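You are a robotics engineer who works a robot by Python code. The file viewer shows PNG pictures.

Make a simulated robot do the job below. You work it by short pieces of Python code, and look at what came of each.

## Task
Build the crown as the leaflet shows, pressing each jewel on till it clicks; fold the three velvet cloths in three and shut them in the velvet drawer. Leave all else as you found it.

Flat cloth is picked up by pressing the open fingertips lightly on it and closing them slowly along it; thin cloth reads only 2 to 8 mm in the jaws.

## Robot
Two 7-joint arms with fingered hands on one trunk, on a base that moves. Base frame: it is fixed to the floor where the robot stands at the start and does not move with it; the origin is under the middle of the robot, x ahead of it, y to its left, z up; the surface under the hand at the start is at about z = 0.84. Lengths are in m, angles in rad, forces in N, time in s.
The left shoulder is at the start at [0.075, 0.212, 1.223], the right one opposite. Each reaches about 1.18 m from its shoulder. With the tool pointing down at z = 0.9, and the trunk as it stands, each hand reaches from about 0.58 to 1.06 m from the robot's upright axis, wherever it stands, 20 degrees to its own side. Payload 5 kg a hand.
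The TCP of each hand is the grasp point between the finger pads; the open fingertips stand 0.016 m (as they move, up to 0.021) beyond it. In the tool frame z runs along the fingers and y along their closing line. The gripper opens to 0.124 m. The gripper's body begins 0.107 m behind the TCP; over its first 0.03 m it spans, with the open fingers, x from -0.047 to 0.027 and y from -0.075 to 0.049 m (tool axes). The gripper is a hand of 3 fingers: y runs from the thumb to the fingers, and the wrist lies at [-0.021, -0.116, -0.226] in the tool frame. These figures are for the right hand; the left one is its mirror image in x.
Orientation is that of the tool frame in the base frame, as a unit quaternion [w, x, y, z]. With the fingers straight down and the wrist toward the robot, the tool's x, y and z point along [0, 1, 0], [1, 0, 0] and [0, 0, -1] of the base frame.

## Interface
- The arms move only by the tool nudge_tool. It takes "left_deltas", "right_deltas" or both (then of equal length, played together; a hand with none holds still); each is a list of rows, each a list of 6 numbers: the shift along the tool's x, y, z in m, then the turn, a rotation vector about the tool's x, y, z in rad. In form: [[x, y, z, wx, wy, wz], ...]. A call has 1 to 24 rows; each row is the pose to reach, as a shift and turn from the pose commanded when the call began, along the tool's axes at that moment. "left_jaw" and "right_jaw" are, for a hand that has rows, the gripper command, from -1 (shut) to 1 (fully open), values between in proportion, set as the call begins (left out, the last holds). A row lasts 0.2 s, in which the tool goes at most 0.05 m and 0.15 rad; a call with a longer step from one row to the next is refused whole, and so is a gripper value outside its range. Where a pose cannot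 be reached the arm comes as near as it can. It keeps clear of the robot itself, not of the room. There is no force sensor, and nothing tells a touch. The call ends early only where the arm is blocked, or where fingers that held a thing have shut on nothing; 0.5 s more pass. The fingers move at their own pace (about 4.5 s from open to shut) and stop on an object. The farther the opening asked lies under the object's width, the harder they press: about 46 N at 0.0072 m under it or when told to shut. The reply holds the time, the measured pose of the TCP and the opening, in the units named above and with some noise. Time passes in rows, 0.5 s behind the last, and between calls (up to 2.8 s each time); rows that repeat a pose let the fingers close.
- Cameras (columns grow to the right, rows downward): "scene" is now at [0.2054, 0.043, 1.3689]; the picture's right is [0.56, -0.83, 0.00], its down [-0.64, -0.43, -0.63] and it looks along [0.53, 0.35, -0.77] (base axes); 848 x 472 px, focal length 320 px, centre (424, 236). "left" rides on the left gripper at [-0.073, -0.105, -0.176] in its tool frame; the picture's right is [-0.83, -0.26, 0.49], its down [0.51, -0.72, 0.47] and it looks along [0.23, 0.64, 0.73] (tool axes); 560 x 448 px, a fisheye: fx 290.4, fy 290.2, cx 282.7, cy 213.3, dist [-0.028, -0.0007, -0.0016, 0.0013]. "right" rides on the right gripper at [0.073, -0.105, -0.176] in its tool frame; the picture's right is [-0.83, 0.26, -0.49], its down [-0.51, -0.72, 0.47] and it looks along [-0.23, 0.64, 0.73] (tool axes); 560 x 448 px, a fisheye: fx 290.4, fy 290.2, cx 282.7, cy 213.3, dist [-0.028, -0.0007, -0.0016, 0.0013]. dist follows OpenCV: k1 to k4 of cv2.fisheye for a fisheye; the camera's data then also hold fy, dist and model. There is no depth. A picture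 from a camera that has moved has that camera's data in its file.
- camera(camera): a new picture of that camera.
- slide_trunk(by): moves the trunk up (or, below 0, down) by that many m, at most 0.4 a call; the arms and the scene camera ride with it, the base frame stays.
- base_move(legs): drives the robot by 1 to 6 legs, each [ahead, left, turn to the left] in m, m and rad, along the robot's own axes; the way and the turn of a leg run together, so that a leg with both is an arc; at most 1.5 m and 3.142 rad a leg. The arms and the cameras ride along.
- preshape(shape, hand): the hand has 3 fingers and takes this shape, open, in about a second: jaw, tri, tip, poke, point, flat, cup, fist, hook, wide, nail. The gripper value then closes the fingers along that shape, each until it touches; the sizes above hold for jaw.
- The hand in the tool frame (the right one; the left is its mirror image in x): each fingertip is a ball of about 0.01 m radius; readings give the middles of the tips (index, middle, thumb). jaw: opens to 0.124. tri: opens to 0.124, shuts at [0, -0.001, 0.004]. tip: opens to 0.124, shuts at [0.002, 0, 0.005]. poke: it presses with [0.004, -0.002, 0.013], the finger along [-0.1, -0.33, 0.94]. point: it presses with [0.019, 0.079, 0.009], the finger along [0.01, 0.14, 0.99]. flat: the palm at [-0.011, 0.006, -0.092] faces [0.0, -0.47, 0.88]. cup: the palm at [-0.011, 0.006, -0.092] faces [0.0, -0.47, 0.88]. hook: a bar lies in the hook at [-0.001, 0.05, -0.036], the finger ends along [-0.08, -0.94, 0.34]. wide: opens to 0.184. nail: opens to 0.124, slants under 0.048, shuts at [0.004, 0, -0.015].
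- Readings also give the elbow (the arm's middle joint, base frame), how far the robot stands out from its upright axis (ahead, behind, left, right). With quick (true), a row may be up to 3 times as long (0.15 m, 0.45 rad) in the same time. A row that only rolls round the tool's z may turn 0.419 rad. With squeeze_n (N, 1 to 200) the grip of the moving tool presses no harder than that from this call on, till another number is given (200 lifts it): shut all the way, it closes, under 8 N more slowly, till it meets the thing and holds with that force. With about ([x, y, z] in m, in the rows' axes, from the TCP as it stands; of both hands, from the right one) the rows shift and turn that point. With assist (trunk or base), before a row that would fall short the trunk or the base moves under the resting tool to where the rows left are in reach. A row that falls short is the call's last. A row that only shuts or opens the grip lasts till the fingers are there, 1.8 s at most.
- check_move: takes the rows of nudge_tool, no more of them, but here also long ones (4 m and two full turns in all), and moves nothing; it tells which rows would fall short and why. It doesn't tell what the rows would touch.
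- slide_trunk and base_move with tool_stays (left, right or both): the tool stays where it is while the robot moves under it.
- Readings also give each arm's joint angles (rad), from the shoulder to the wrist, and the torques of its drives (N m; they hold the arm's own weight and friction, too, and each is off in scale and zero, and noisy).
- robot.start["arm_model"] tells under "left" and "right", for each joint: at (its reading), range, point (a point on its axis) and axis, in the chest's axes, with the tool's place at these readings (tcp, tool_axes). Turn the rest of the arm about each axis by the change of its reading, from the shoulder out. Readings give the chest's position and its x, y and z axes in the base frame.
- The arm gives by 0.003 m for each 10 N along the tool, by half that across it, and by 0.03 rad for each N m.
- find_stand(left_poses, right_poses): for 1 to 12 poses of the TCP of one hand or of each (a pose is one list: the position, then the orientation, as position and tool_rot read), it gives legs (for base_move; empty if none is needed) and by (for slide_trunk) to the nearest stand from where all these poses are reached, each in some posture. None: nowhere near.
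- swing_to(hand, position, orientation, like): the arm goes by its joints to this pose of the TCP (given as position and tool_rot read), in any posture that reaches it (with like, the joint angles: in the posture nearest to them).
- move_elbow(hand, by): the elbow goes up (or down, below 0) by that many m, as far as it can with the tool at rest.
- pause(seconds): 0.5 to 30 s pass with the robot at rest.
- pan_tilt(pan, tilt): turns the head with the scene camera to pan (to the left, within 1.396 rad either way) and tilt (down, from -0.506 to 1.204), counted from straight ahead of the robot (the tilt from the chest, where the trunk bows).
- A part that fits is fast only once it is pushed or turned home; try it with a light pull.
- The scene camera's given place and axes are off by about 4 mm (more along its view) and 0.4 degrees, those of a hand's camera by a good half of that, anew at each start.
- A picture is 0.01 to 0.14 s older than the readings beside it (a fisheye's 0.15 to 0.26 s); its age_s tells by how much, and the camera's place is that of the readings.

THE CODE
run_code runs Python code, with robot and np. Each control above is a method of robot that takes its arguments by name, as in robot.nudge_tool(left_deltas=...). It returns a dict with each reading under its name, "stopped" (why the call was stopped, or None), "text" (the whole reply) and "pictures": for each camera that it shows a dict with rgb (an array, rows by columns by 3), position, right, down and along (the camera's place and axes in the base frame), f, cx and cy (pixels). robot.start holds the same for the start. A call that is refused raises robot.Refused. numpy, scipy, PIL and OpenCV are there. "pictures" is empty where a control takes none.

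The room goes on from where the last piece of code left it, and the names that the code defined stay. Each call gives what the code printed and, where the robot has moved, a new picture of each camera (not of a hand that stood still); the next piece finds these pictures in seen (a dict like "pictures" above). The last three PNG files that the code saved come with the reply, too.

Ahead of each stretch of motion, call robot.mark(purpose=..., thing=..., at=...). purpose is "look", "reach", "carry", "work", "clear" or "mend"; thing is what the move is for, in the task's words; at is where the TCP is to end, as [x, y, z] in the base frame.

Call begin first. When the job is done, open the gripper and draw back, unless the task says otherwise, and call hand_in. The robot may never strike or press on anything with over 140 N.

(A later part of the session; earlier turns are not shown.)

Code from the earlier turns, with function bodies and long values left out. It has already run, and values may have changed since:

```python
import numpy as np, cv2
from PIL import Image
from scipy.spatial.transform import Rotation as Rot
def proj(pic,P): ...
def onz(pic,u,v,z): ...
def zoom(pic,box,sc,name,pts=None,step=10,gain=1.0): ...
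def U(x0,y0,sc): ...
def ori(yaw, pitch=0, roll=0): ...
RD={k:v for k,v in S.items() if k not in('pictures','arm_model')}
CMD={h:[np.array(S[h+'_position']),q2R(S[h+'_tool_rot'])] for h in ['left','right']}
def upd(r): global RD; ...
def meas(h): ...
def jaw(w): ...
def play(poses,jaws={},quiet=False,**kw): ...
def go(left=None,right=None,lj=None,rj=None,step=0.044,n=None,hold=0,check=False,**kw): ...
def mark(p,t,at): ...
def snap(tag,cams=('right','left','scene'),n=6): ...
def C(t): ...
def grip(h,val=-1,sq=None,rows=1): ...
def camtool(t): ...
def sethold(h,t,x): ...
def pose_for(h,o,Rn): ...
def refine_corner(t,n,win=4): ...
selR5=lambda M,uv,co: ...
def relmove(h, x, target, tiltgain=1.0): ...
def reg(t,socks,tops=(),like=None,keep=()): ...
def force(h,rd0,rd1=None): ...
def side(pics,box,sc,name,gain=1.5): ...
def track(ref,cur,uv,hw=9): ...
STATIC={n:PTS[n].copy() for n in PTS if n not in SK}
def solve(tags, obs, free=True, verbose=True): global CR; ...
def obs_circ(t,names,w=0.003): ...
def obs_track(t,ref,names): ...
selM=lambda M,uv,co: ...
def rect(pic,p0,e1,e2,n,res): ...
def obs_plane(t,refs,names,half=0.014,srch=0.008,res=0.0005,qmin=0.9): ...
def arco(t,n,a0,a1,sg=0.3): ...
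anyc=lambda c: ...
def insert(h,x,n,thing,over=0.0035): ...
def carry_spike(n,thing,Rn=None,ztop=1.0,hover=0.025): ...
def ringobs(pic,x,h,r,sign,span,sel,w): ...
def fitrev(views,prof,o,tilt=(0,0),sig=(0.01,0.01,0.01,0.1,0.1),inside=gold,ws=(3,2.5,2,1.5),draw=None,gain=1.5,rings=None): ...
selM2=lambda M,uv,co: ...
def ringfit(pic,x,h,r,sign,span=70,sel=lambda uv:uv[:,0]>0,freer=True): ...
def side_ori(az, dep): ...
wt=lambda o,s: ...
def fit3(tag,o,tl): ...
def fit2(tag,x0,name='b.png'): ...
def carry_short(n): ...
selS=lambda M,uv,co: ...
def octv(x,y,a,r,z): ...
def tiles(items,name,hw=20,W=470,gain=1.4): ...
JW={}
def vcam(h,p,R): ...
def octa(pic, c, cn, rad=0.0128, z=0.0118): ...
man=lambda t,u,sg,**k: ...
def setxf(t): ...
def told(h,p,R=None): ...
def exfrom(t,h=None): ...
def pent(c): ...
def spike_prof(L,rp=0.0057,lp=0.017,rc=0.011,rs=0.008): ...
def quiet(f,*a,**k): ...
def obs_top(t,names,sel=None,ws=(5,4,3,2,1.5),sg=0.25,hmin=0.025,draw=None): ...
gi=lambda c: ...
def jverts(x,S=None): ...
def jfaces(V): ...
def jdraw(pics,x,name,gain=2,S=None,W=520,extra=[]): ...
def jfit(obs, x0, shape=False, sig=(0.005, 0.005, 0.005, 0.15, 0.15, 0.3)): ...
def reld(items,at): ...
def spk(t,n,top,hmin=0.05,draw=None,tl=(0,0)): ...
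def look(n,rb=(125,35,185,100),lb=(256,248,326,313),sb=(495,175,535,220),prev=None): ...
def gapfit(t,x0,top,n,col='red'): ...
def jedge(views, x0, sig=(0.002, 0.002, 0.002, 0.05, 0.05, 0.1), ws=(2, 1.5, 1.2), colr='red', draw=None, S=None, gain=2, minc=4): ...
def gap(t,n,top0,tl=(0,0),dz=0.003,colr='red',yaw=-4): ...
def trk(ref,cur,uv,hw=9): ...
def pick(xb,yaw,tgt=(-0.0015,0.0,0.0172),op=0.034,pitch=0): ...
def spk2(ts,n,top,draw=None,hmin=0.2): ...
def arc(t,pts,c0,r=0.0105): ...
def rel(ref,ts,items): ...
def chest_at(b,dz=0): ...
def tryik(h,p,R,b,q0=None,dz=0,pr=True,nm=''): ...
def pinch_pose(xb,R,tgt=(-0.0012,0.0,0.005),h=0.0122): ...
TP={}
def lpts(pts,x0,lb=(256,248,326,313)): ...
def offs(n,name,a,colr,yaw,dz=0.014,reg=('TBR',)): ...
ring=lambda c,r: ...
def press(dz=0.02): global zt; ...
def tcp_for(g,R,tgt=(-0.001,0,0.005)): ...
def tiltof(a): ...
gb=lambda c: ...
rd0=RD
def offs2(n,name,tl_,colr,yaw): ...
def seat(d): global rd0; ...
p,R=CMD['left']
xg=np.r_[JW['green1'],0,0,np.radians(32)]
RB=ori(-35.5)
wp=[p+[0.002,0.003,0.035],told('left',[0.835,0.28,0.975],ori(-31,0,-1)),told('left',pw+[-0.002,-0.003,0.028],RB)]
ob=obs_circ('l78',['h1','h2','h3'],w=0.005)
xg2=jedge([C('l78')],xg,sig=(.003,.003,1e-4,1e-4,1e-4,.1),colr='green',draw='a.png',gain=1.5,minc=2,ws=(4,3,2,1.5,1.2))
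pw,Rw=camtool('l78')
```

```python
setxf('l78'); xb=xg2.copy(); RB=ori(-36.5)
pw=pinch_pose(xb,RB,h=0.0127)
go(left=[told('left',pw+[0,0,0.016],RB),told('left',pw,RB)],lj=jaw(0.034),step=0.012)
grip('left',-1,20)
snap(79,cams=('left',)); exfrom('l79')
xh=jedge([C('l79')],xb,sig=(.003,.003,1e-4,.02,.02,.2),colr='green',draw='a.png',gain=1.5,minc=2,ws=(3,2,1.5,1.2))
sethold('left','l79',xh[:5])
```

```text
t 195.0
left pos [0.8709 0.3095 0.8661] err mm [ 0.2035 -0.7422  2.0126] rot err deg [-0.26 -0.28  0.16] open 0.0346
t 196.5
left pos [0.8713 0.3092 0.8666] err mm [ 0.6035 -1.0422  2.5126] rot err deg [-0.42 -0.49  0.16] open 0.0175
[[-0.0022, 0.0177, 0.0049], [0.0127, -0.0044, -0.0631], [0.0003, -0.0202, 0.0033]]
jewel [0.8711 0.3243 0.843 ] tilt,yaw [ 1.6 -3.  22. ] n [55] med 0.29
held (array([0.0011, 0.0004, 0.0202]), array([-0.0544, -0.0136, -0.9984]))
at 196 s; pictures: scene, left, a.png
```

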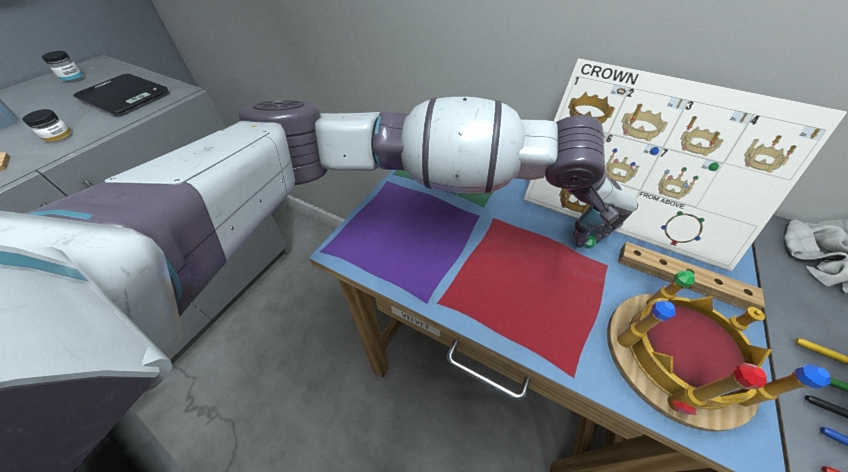

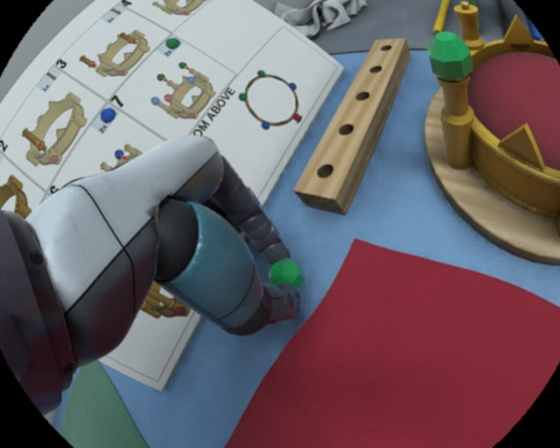

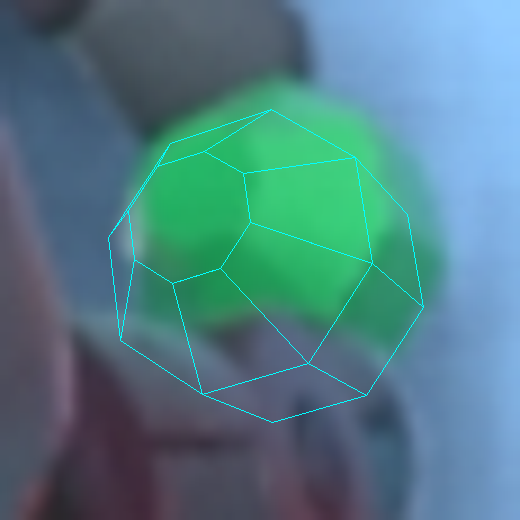

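```python
snap(79,cams=('left',)); exfrom('l79'); pw,Rw=camtool('l79'); zb=pw[2]-0.0178
zoom(l79,(260,250,310,300),16,'b.png',gain=1.5,step=5)
c0=onz(C('l79'),276.3,269.5,zb+0.0219)
xh=jedge([C('l79')],np.r_[c0[:2],zb,0,0,xb[5]],sig=(.003,.003,1e-4,.015,.015,.1),colr='green',draw='a.png',gain=1.5,minc=2,ws=(2,1.5,1.2))
sethold('left','l79',xh[:5])
```

```text
jewel [0.8691 0.3211 0.8454] tilt,yaw [ 0.7 -0.5 25.4] n [95] med 0.26
held (array([-0.0027,  0.0008,  0.0178]), array([-0.0154,  0.0115, -0.9998]))
at 196 s; pictures: b.png, a.png
```

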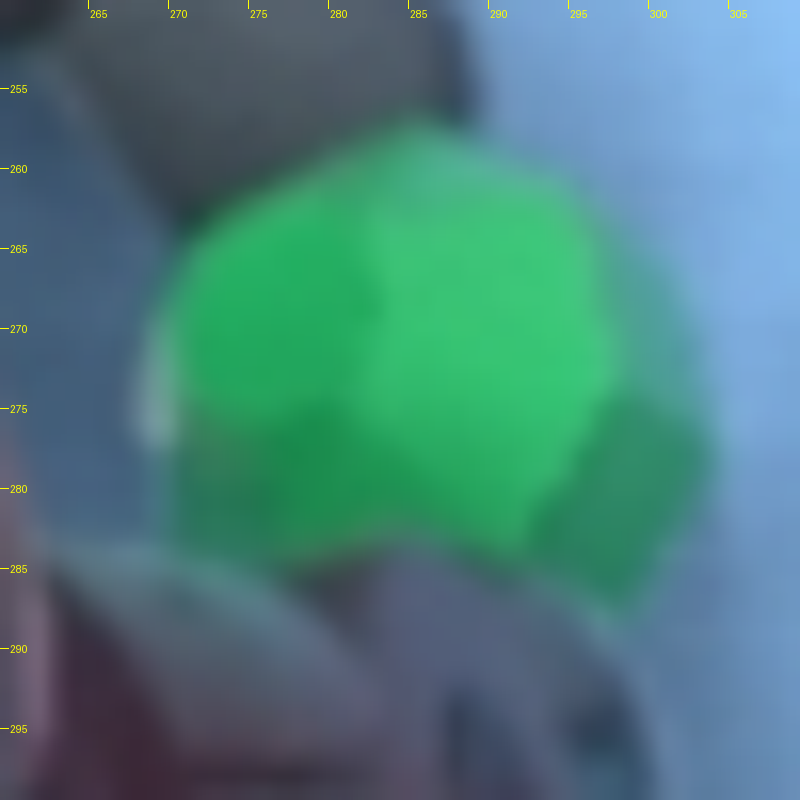

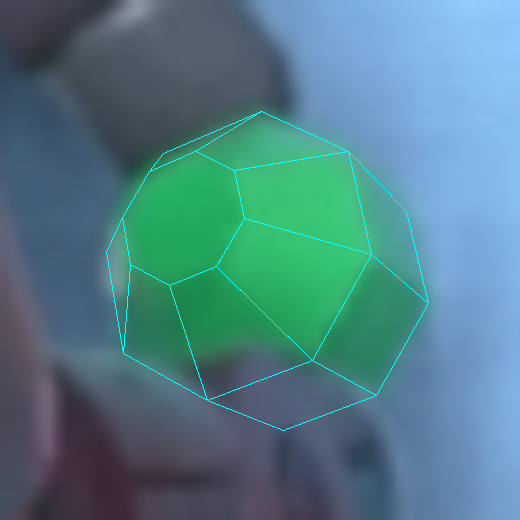

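```python
w1=[told('left',[0.868,0.32,0.895],RB)]
setxf('l74'); exfrom('l77'); ob=obs_circ('l77',['h3','h4','h5'],w=0.005)+obs_top('l77',['BR']); solve(['l77'],ob,free=False); setxf('l77')
ph,Rh=pose_for('left',TP['BR']+[0,0,0.013],ori(-25,0,0))
mark('carry','green jewel',ph)
wp=w1+[told('left',[0.835,0.23,0.99],ori(-31)),told('left',ph+[0.008,0.025,0.025],Rh),told('left',ph,Rh)]
go(left=wp,check=True)
go(left=wp)
```

```text
crown moved [ 0. -0.  0.] ex {'l77': [4.8, 6.9, -4.1, -0.5, 15.0, 28.8]}
res []
10 rows: every row is in reach
left fingertips at the last pose, as now bent (base frame): [[0.795, 0.068, 0.968], [0.78, 0.093, 1.035], [0.762, 0.087, 0.969]]
t 199.0
left pos [0.7793 0.0777 0.9718] err mm [-0.0922 -0.5006  0.1812] rot err deg [ 0.14 -0.06  0.  ] open 0.0171
at 199 s; pictures: scene, left
```

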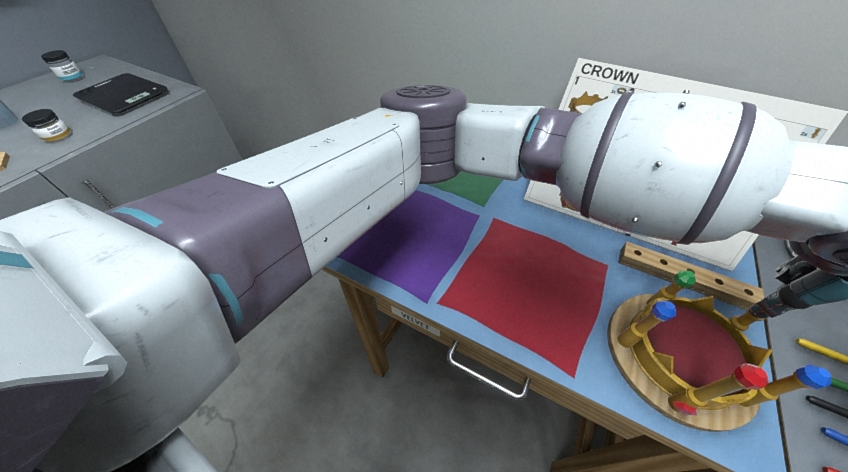

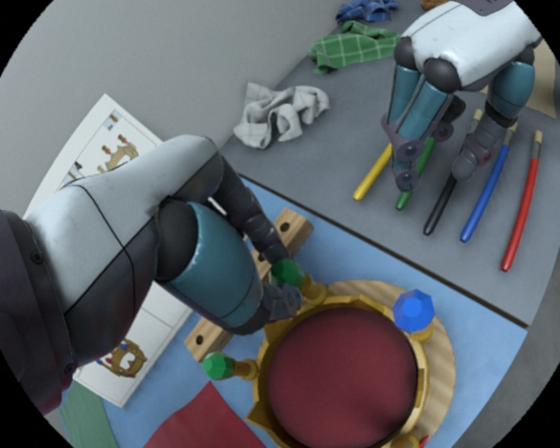

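```python
look(80,rb=(230,135,300,205),sb=(725,270,795,350),prev=58)
zoom(l80,(280,260,330,315),18,'b.png',gain=1.6,step=5)
zoom(l80,(150,150,420,420),3.6,'c.png',gain=1.4,step=20,pts=[proj(C('l80'),STATIC[n]) for n in ['h1','h2','h3','h4','h5','c1']]+[proj(C('l80'),TP[n]) for n in ('BR',)])
```

```text
at 199 s; pictures: a.png, b.png, c.png
```

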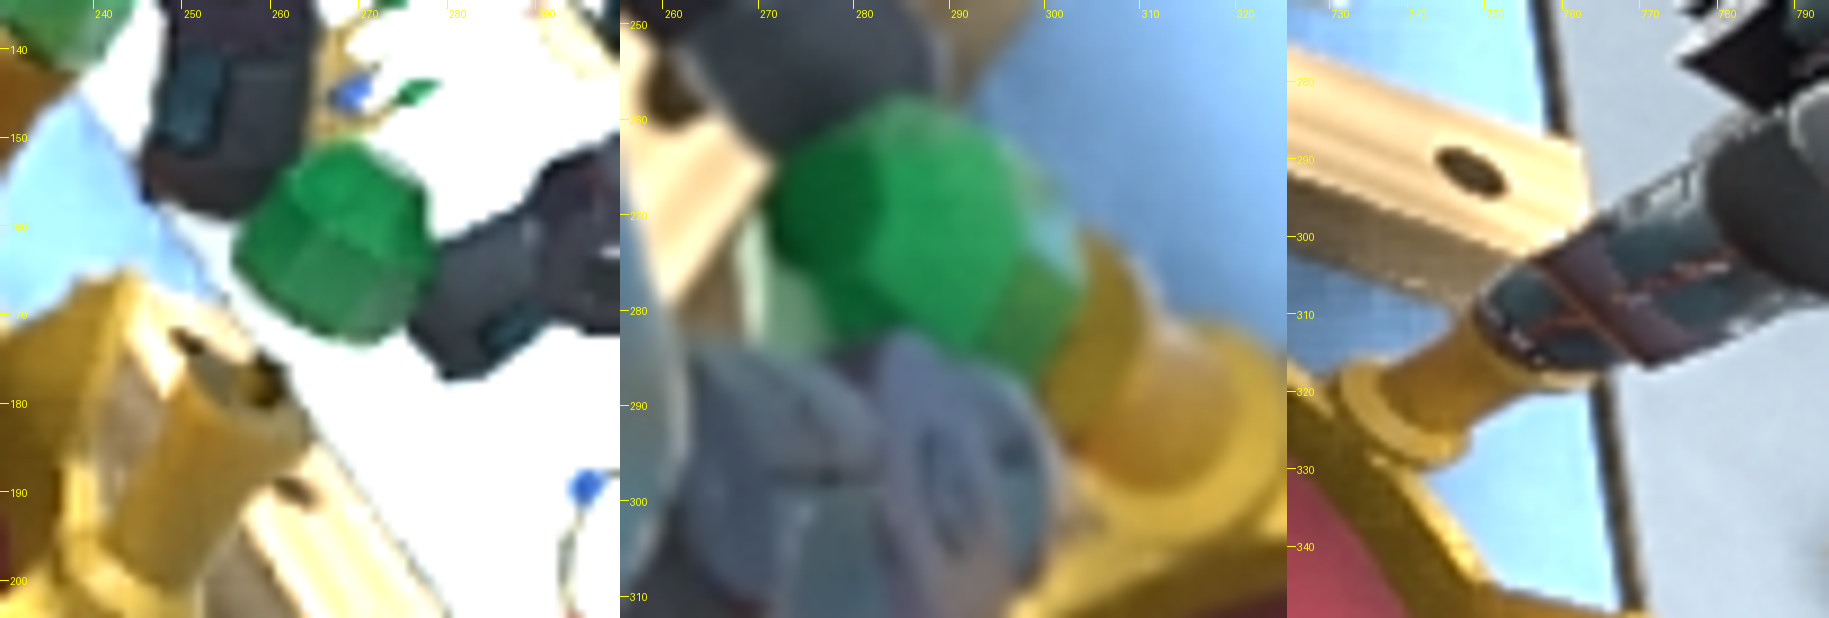

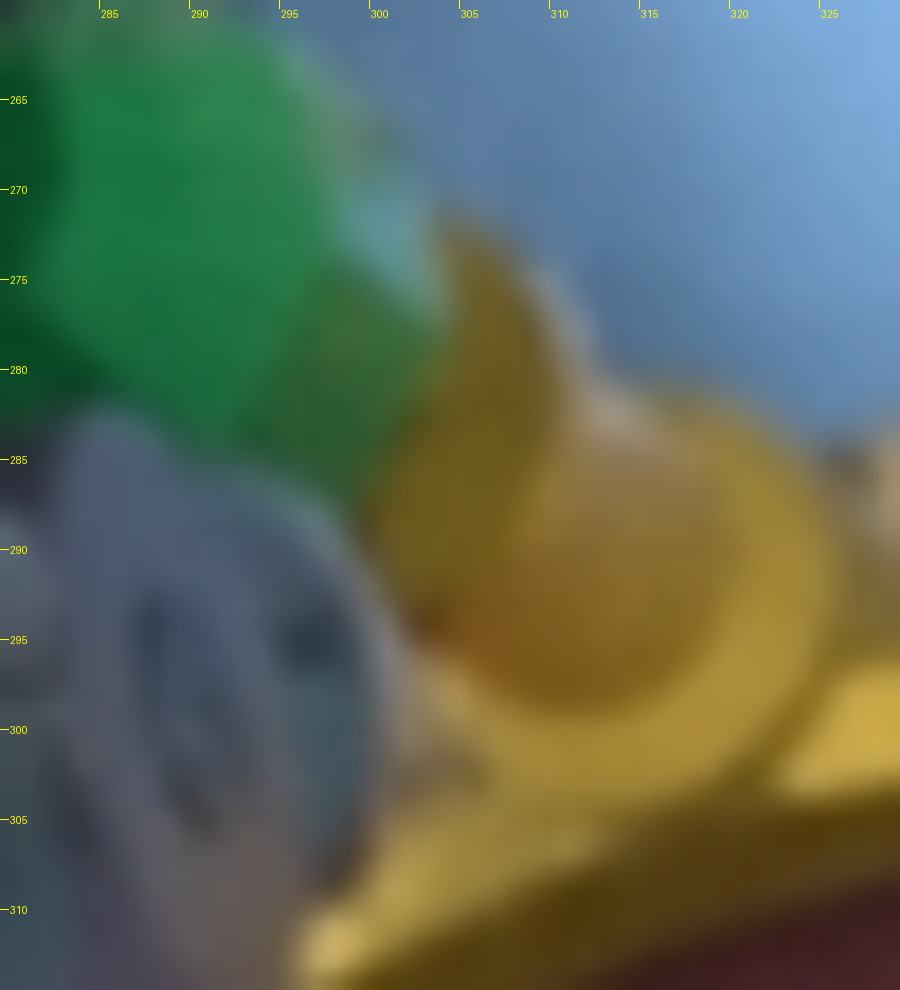

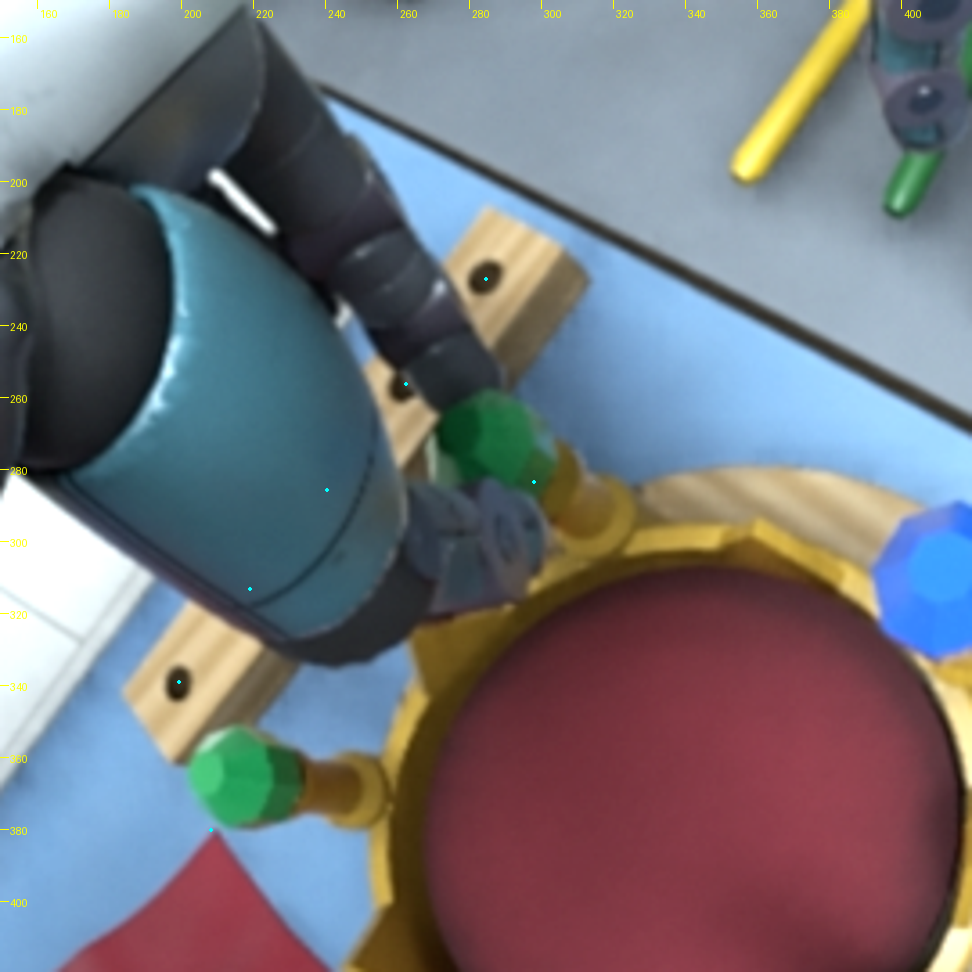

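```python
u=U(280,260,18); a=[u(*p) for p in ((460,215),(520,268),(555,340),(562,415),(545,480),(510,560),(460,605))]
c=arc('l80',a,TP['BR']); print(c,TP['BR'])
c2=arc('l80',[u(*p) for p in ((690,430),(735,495),(745,560),(720,635),(660,692),(580,717))],np.r_[TP['BR'][:2],0.8975+0.009],r=0.008); print(c2)
d=offs2(80,'BR',c,'green',25.4+11.5-45)
```

```text
arc res mm [ 0.41 -0.02 -0.16 -0.14 -0.23  0.3   0.23]
[0.7829 0.0847 0.9349] [0.7838 0.0855 0.9349]
arc res mm [ 0.16 -0.12 -0.01  0.06 -0.03  0.08]
[0.784  0.084  0.9065]
jewel [0.7836 0.0855 0.9481] tilt,yaw [-0.1  0.1 -9.1] n [71] med 0.24
fit o [0.782  0.0867 0.8981] tilt deg [0.3  0.07] sd mm/deg [1.32 1.72 0.84 0.61 0.51] n [48] med 0.33
jewel [0.7813 0.0873 0.9511] tilt,yaw [ -1.1   0.7 -11.6] n [65] med 0.22
left cam alone [ 0.6897  0.7271 13.1891]
jewel - top mm [-0.94  0.46 16.43] res px [-0.01 -0.   -0.   -0.01]
at 199 s; pictures: a.png
```

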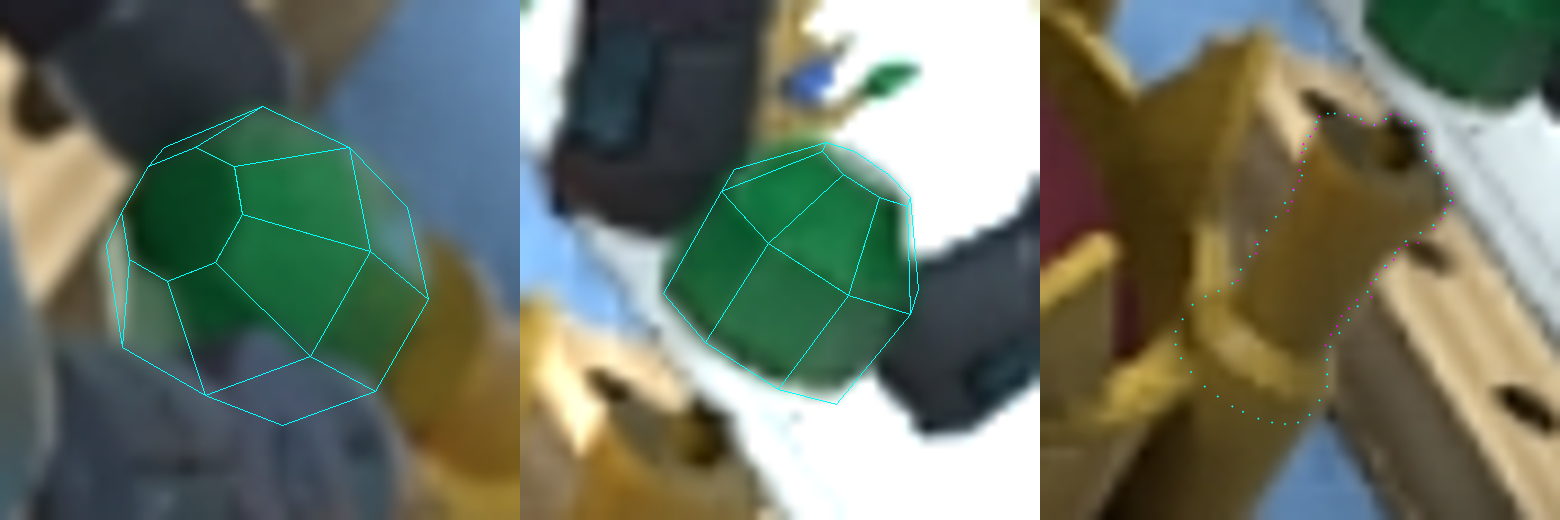

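```python
d=np.array([-0.0001,0.0006,0.0142])
seat(d)
```

```text
t 200.1
left pos [0.7793 0.0771 0.963 ] err mm [-0.1922 -0.5006  7.5812] rot err deg [ 0.   -0.28  0.  ] open 0.0175
push force on the world ~ [ -0.6  -0.3 -13.4] dtau [-8.5   1.65 -7.22 -1.03  1.39 -0.75 -0.18]
at 200 s; pictures: scene, left
```

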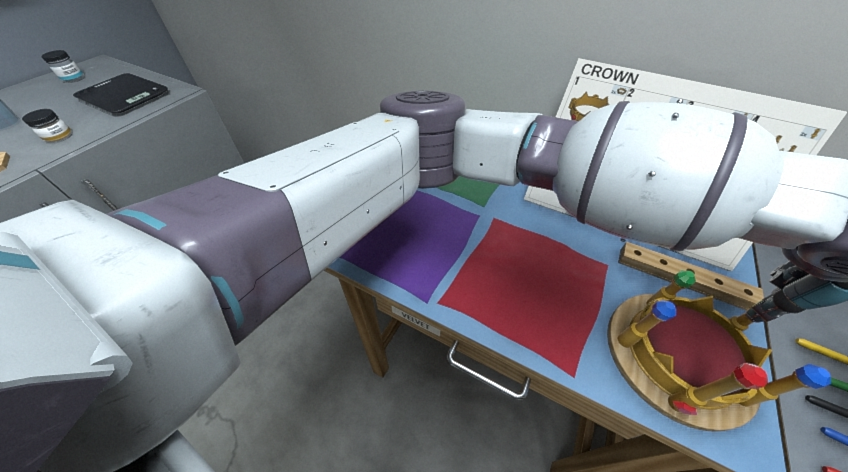

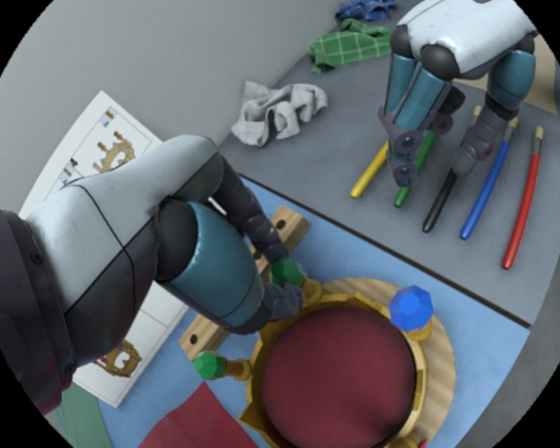

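```python
look(81,rb=(235,145,290,200),sb=(725,270,795,350))
```

```text
at 200 s; pictures: a.png
```

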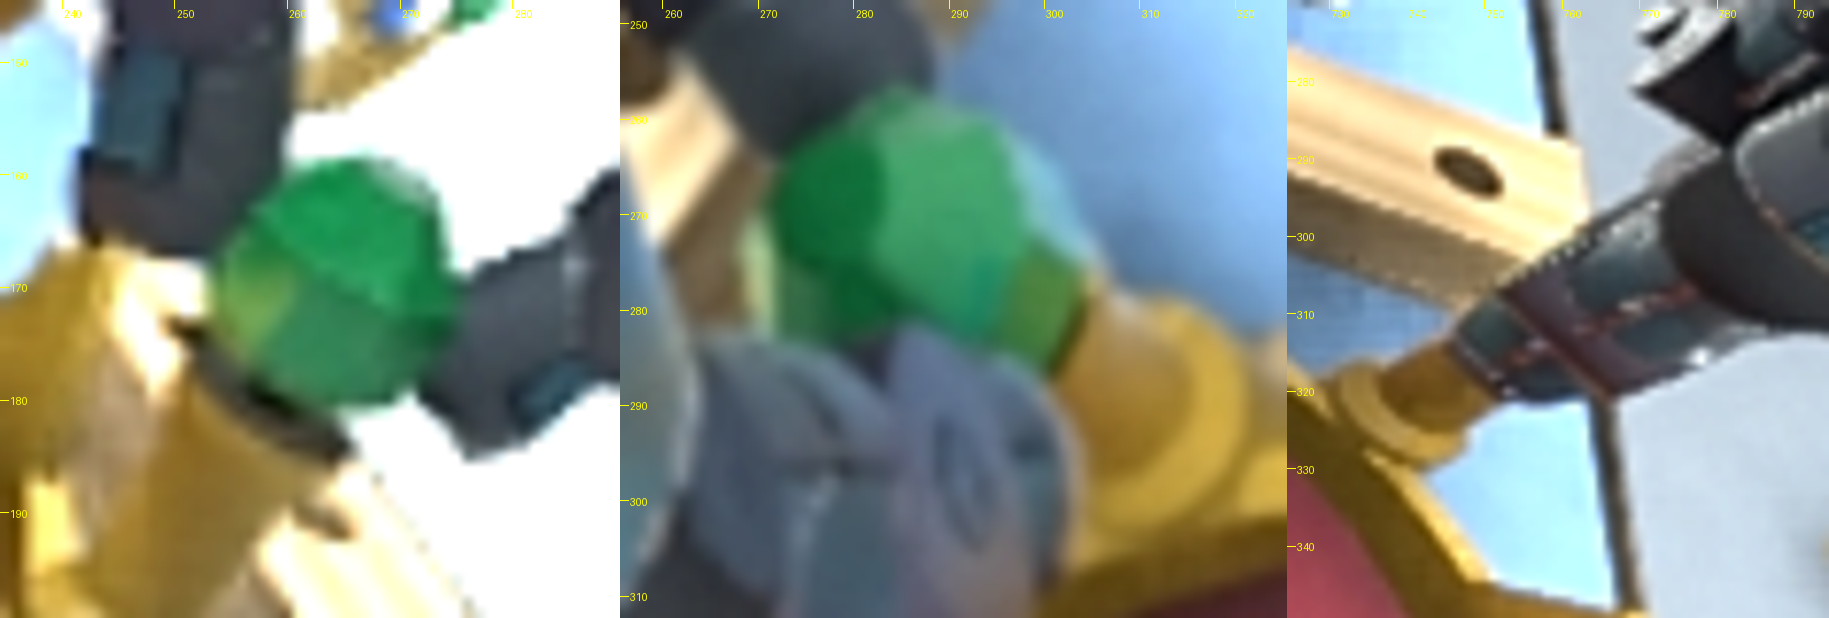

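```python
zoom(l81,(275,255,330,310),17,'b.png',gain=1.6,step=5)
zoom(r81,(238,152,282,200),19,'c.png',gain=1.2,step=5)
rel('r80',['r81'],(('jewel',(267,162),8),('neck',(252,188),7),('collar',(243,200),6)))
p=C('r81'); print([(proj(p,TP['BR']+e*0.001)-proj(p,TP['BR'])).round(2).tolist() for e in np.eye(3)])
setxf('l80'); exfrom('l81'); print(camtool('l81')[0]-camtool('l80')[0])
```

```text
jewel [('r81', [-2.86, 6.12], 0.949999988079071)]
neck [('r81', [0.22, 0.76], 0.9900000095367432)]
collar [('r81', [0.87, 1.03], 0.9900000095367432)]
[[0.66, 0.22], [-0.29, -0.49], [0.44, -0.65]]
[-0.0001 -0.0006 -0.0088]
at 200 s; pictures: b.png, c.png
```

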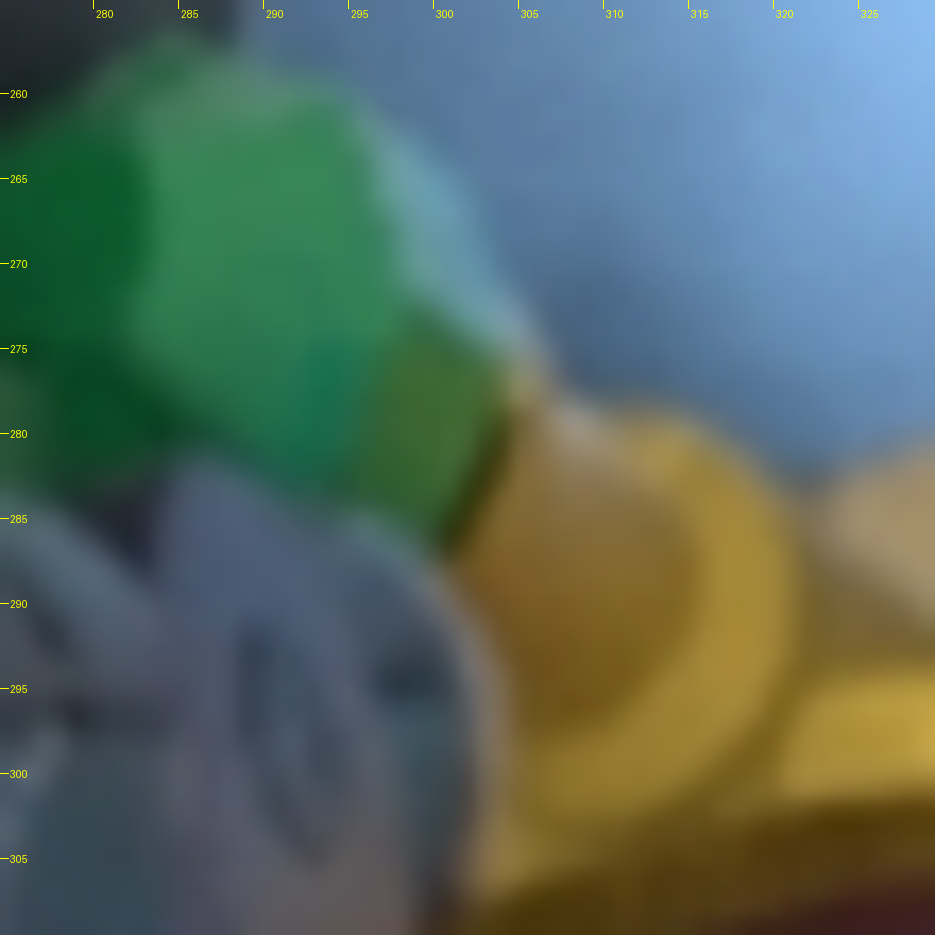

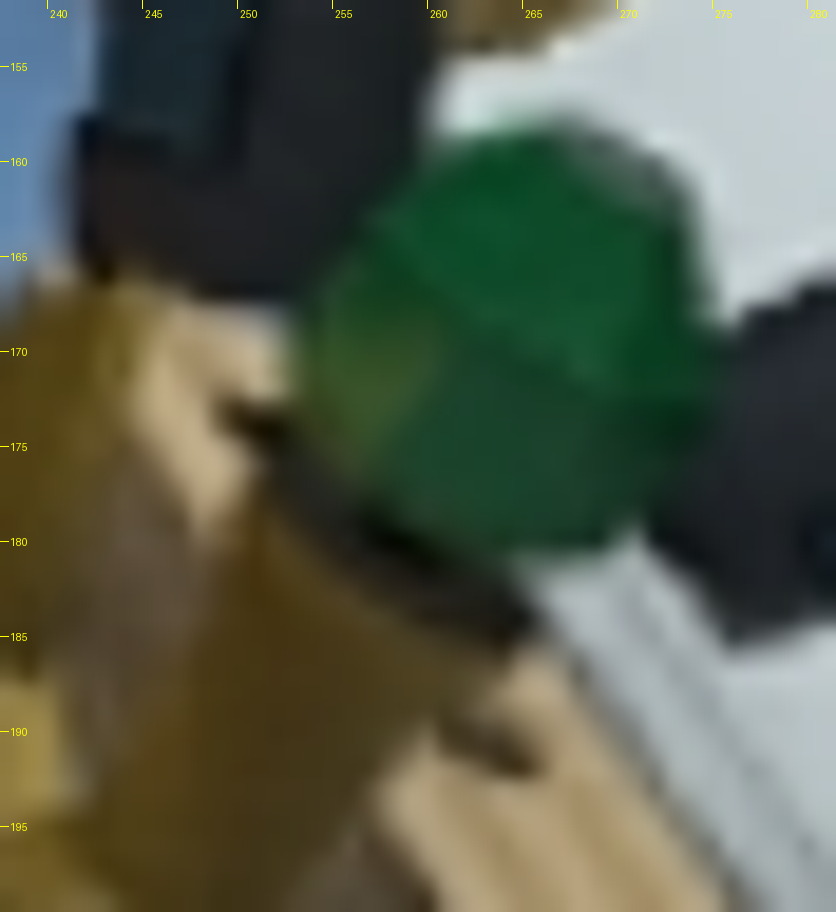

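```python
mark('mend','green jewel',TP['BR']+[0,0,0.018])
p,R=CMD['left']; sh=np.array([0.0009,-0.00075,0])
play({'left':[(p+[0,0,0.0085],R),(p+sh+[0,0,0.0085],R),(p+sh+[0,0,0.005],R),(p+sh+[0,0,0.002],R),(p+sh+[0,0,-0.001],R)]})
force('left',rd0)
```

```text
t 201.5
left pos [0.7807 0.0767 0.9588] err mm [ 0.3078 -0.1506  4.3812] rot err deg [ 0.2  -0.16  0.  ] open 0.0167
push force on the world ~ [-0.3 -0.7 -8.4] dtau [-5.84  1.29 -4.51 -0.12  0.7  -0.29 -0.12]
at 202 s; pictures: scene, left
```

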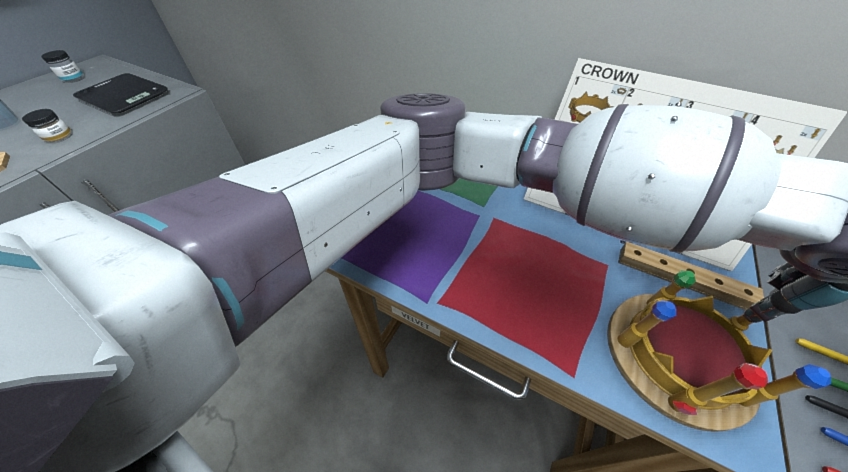

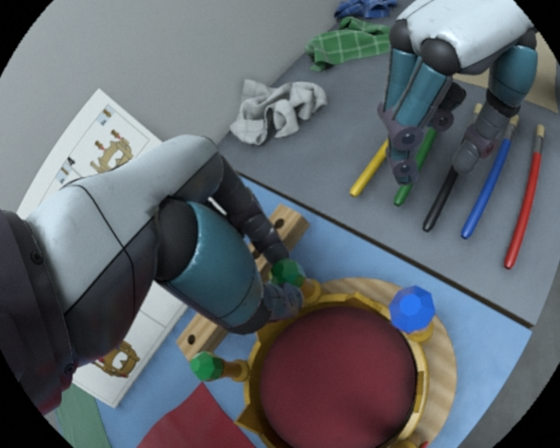

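```python
look(82,rb=(235,145,290,200),sb=(725,270,795,350))
```

```text
at 202 s; pictures: a.png
```

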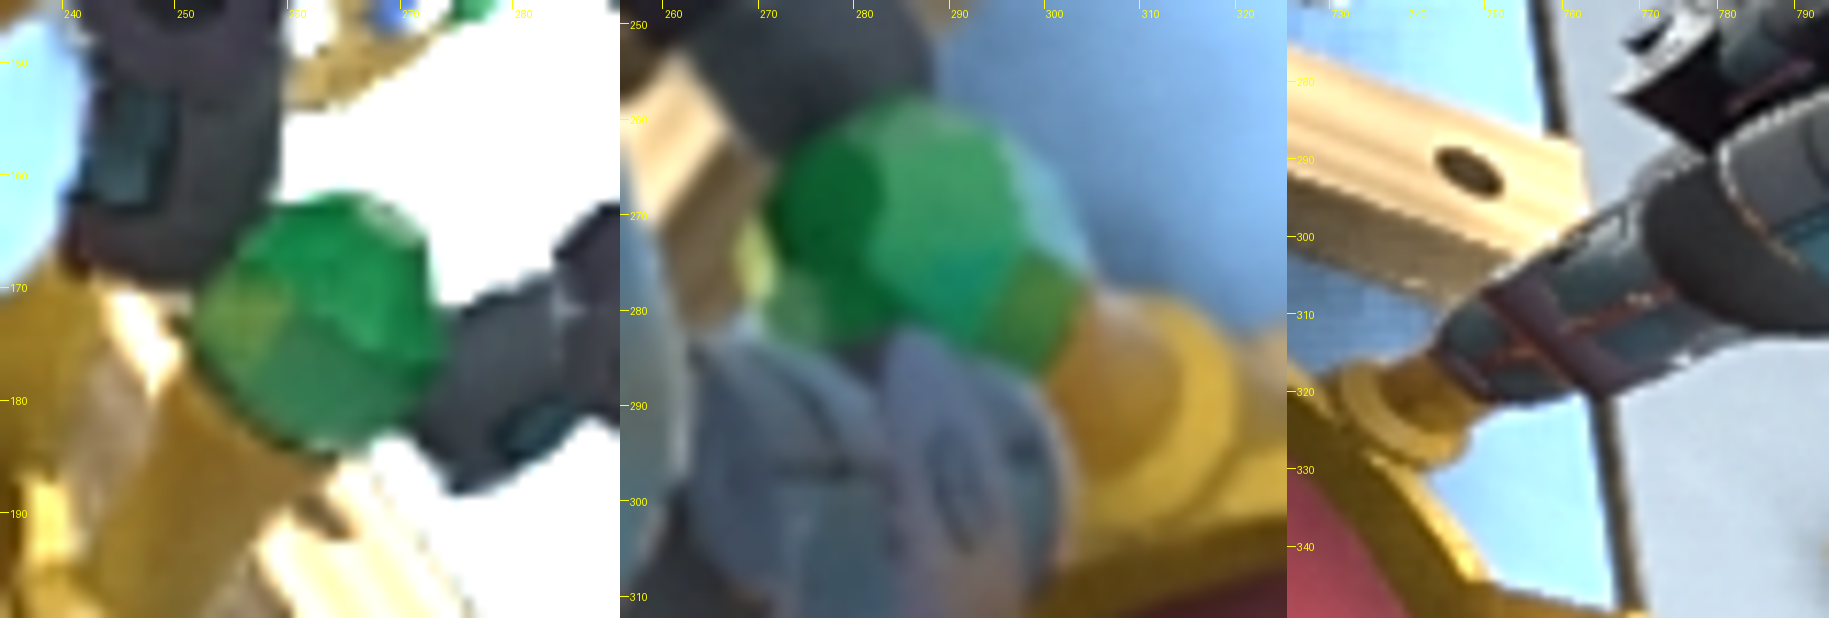

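```python
mark('clear','green jewel',TP['BR']+[0,0,0.06])
p,R=CMD['left']
play({'left':[(p+[0,0,0.0035],R)]},{'left':jaw(0.041)})
```

```text
t 202.2
left pos [0.7808 0.0767 0.9588] err mm [ 0.4078 -0.1506  0.8812] rot err deg [ 0.14 -0.06  0.  ] open 0.0194
at 202 s; pictures: scene
```

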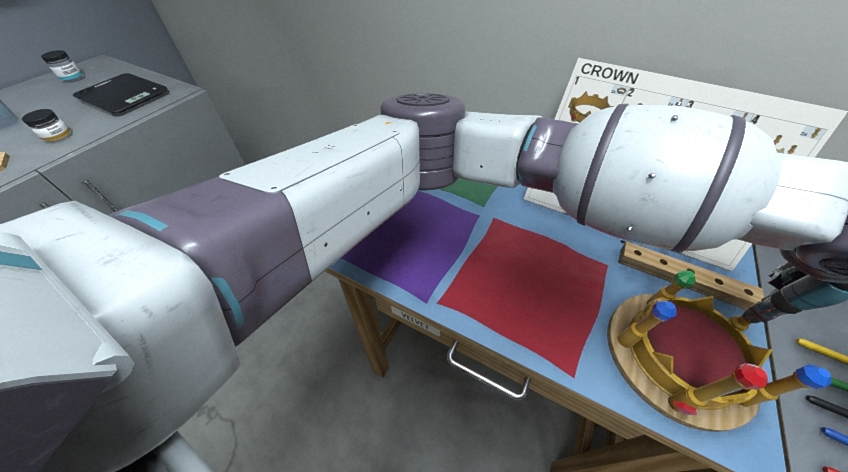

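```python
look(83,rb=(205,112,290,210),sb=(725,270,795,350))
```

```text
at 203 s; pictures: a.png
```

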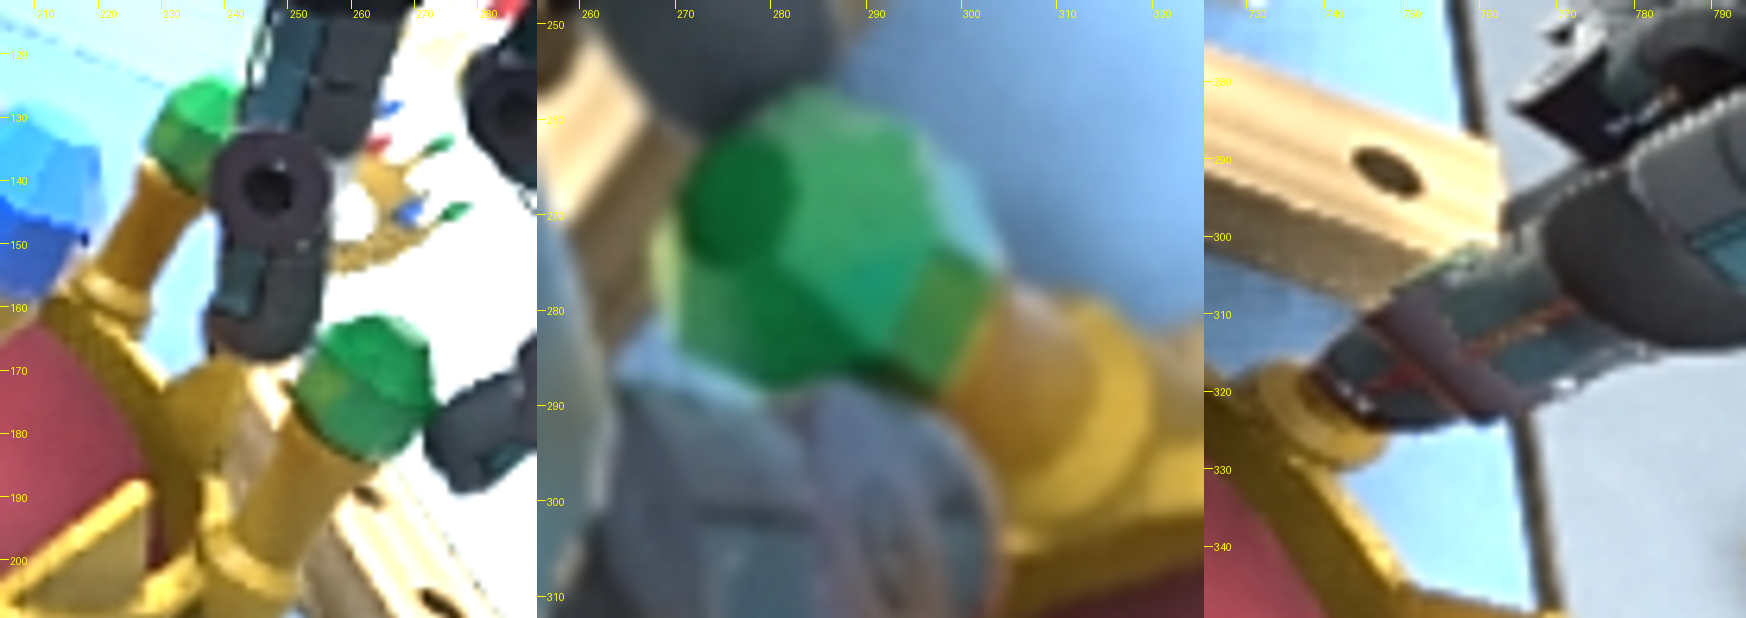

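```python
pm,Rm=meas('left'); JT_BR=pm+Rm@np.array([-0.0027,0.0008,-0.0041]); print(JT_BR)
fd=np.array([0.1,-0.33,0.94]); fd/=np.linalg.norm(fd); PK=np.array([-0.004,-0.002,0.013])
def poke_R(yaw):
    R=ori(yaw); a=R@fd; v=np.cross(a,[0,0,-1.]); return Rot.from_rotvec(v/np.linalg.norm(v)*np.arcsin(np.linalg.norm(v))).as_matrix()@R
RP=told('left',JT_BR,poke_R(-30))[1]
mark('reach','green jewel',TP['BR']+[0,0,0.035])
p,R=CMD['left']
wp=[p+[0,0,0.025],(JT_BR+[0,0,0.03]-RP@PK,RP)]
go(left=wp,check=True)
go(left=wp)
r=robot.preshape(shape='poke',hand='left'); upd(r); print(RD['left_fingertips'],RD['left_opening'])
```

```text
[0.7802 0.074  0.9629]
5 rows: every row is in reach
left fingertips at the last pose, as now bent (base frame): [[0.805, 0.064, 1.011], [0.768, 0.109, 1.064], [0.757, 0.093, 0.993]]
t 204.1
left pos [0.7808 0.0797 1.0062] err mm [-0.0417 -0.0351  0.7893] rot err deg [-0.09  0.03 -0.12] open 0.0426
[[-0.0036, 0.0068, 0.0058], [0.013, -0.0026, -0.0511], [-0.0156, -0.0021, -0.0442]] 0.0
at 206 s; pictures: scene, left
```

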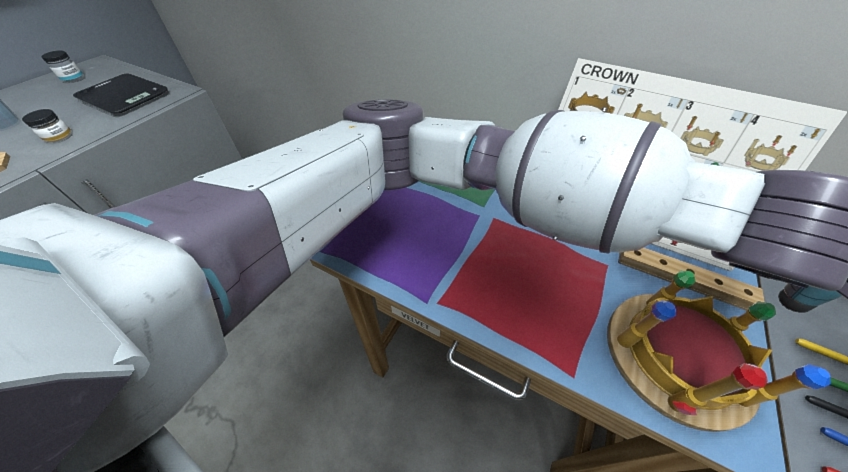

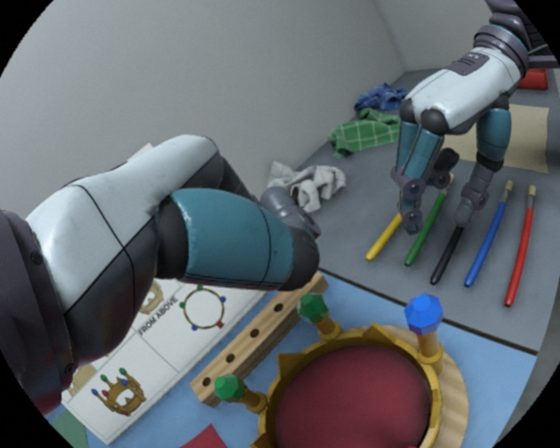

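```python
look(84,rb=(215,90,330,210),lb=(230,210,350,330),sb=(715,240,848,360))
Image.fromarray(np.hstack([l84['rgb'],r84['rgb']])).resize((1680,672),Image.BICUBIC).save('b.png')
```

```text
at 206 s; pictures: a.png, b.png
```

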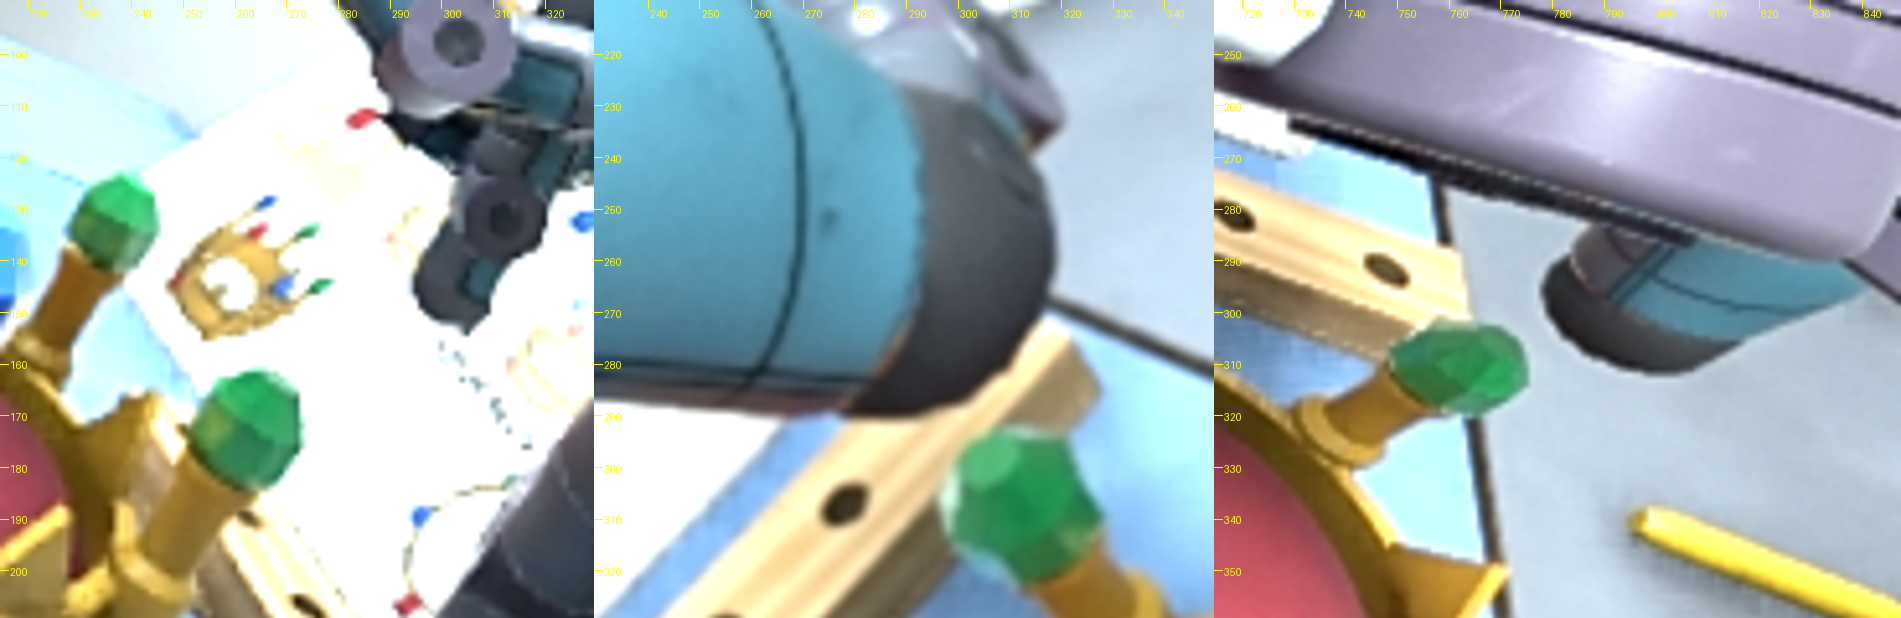

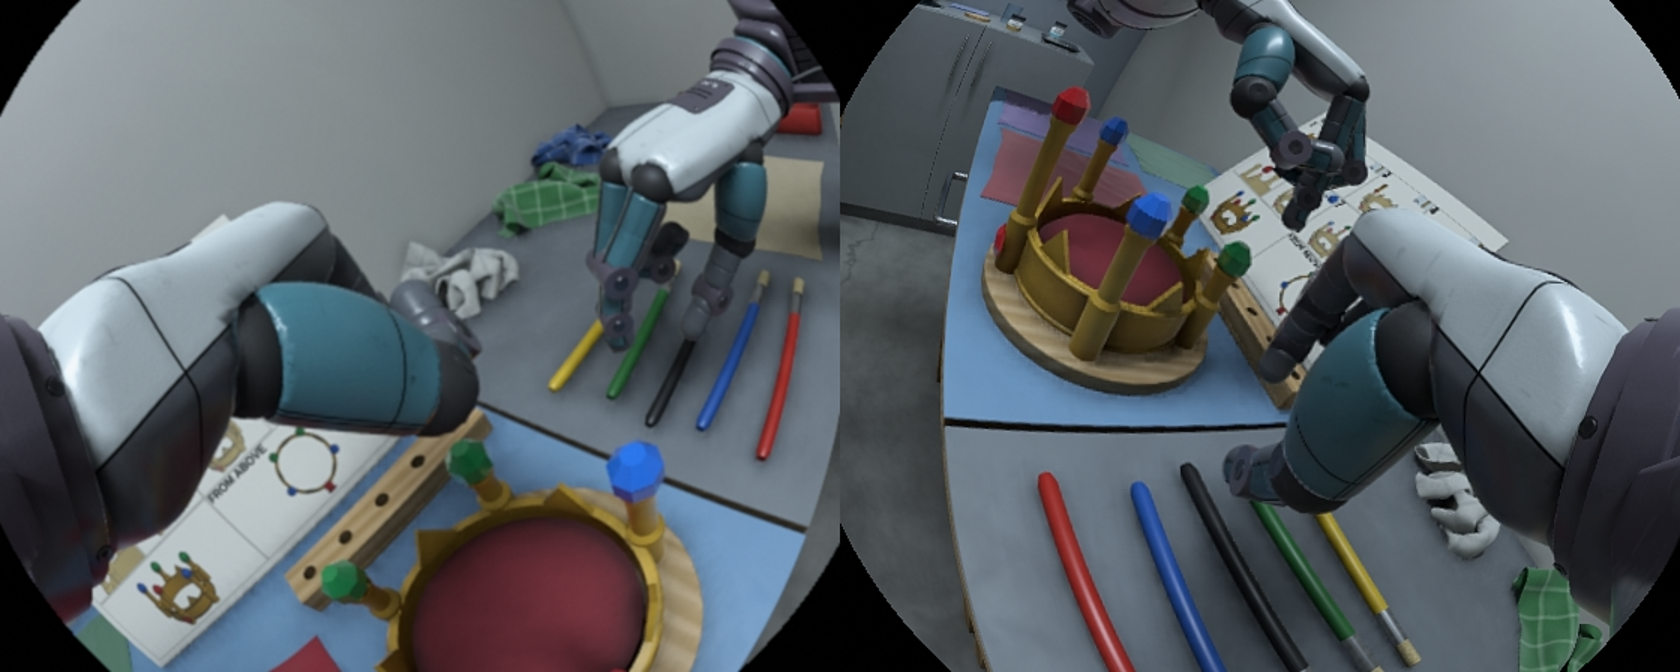

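```python
ft=np.array(l84['reading'].get('left_fingertips',RD['left_fingertips'])[0]); print(ft, list(l84['reading'].keys())[:8])
ob=obs_circ('l84',['h1','h2','h3'],w=0.006); print(ob)
zoom(l84,(190,270,450,420),5,'b.png',gain=1.4,step=20,pts=[proj(C('l84'),STATIC[n]) for n in ['h1','h2','h3','h4']]+[proj(C('l84'),TP[n]+[0,0,0.023]) for n in ('BR','BL')])
zoom(r84,(245,115,325,190),13,'a.png',gain=1.3,step=5,pts=[proj(C('r84'),TP['BR']+[0,0,0.023]),proj(C('r84'),camtool('l84')[0]+camtool('l84')[1]@ft)])
```

```text
[-0.0036  0.0068  0.0058] ['stopped', 'text', 'taken']
[('l84', 'h1', array([206.0218, 381.3147]), 0.35), ('l84', 'h2', array([229.7711, 357.6945]), 0.35), ('l84', 'h3', array([254.0983, 332.7288]), 0.35)]
at 206 s; pictures: b.png, a.png
```

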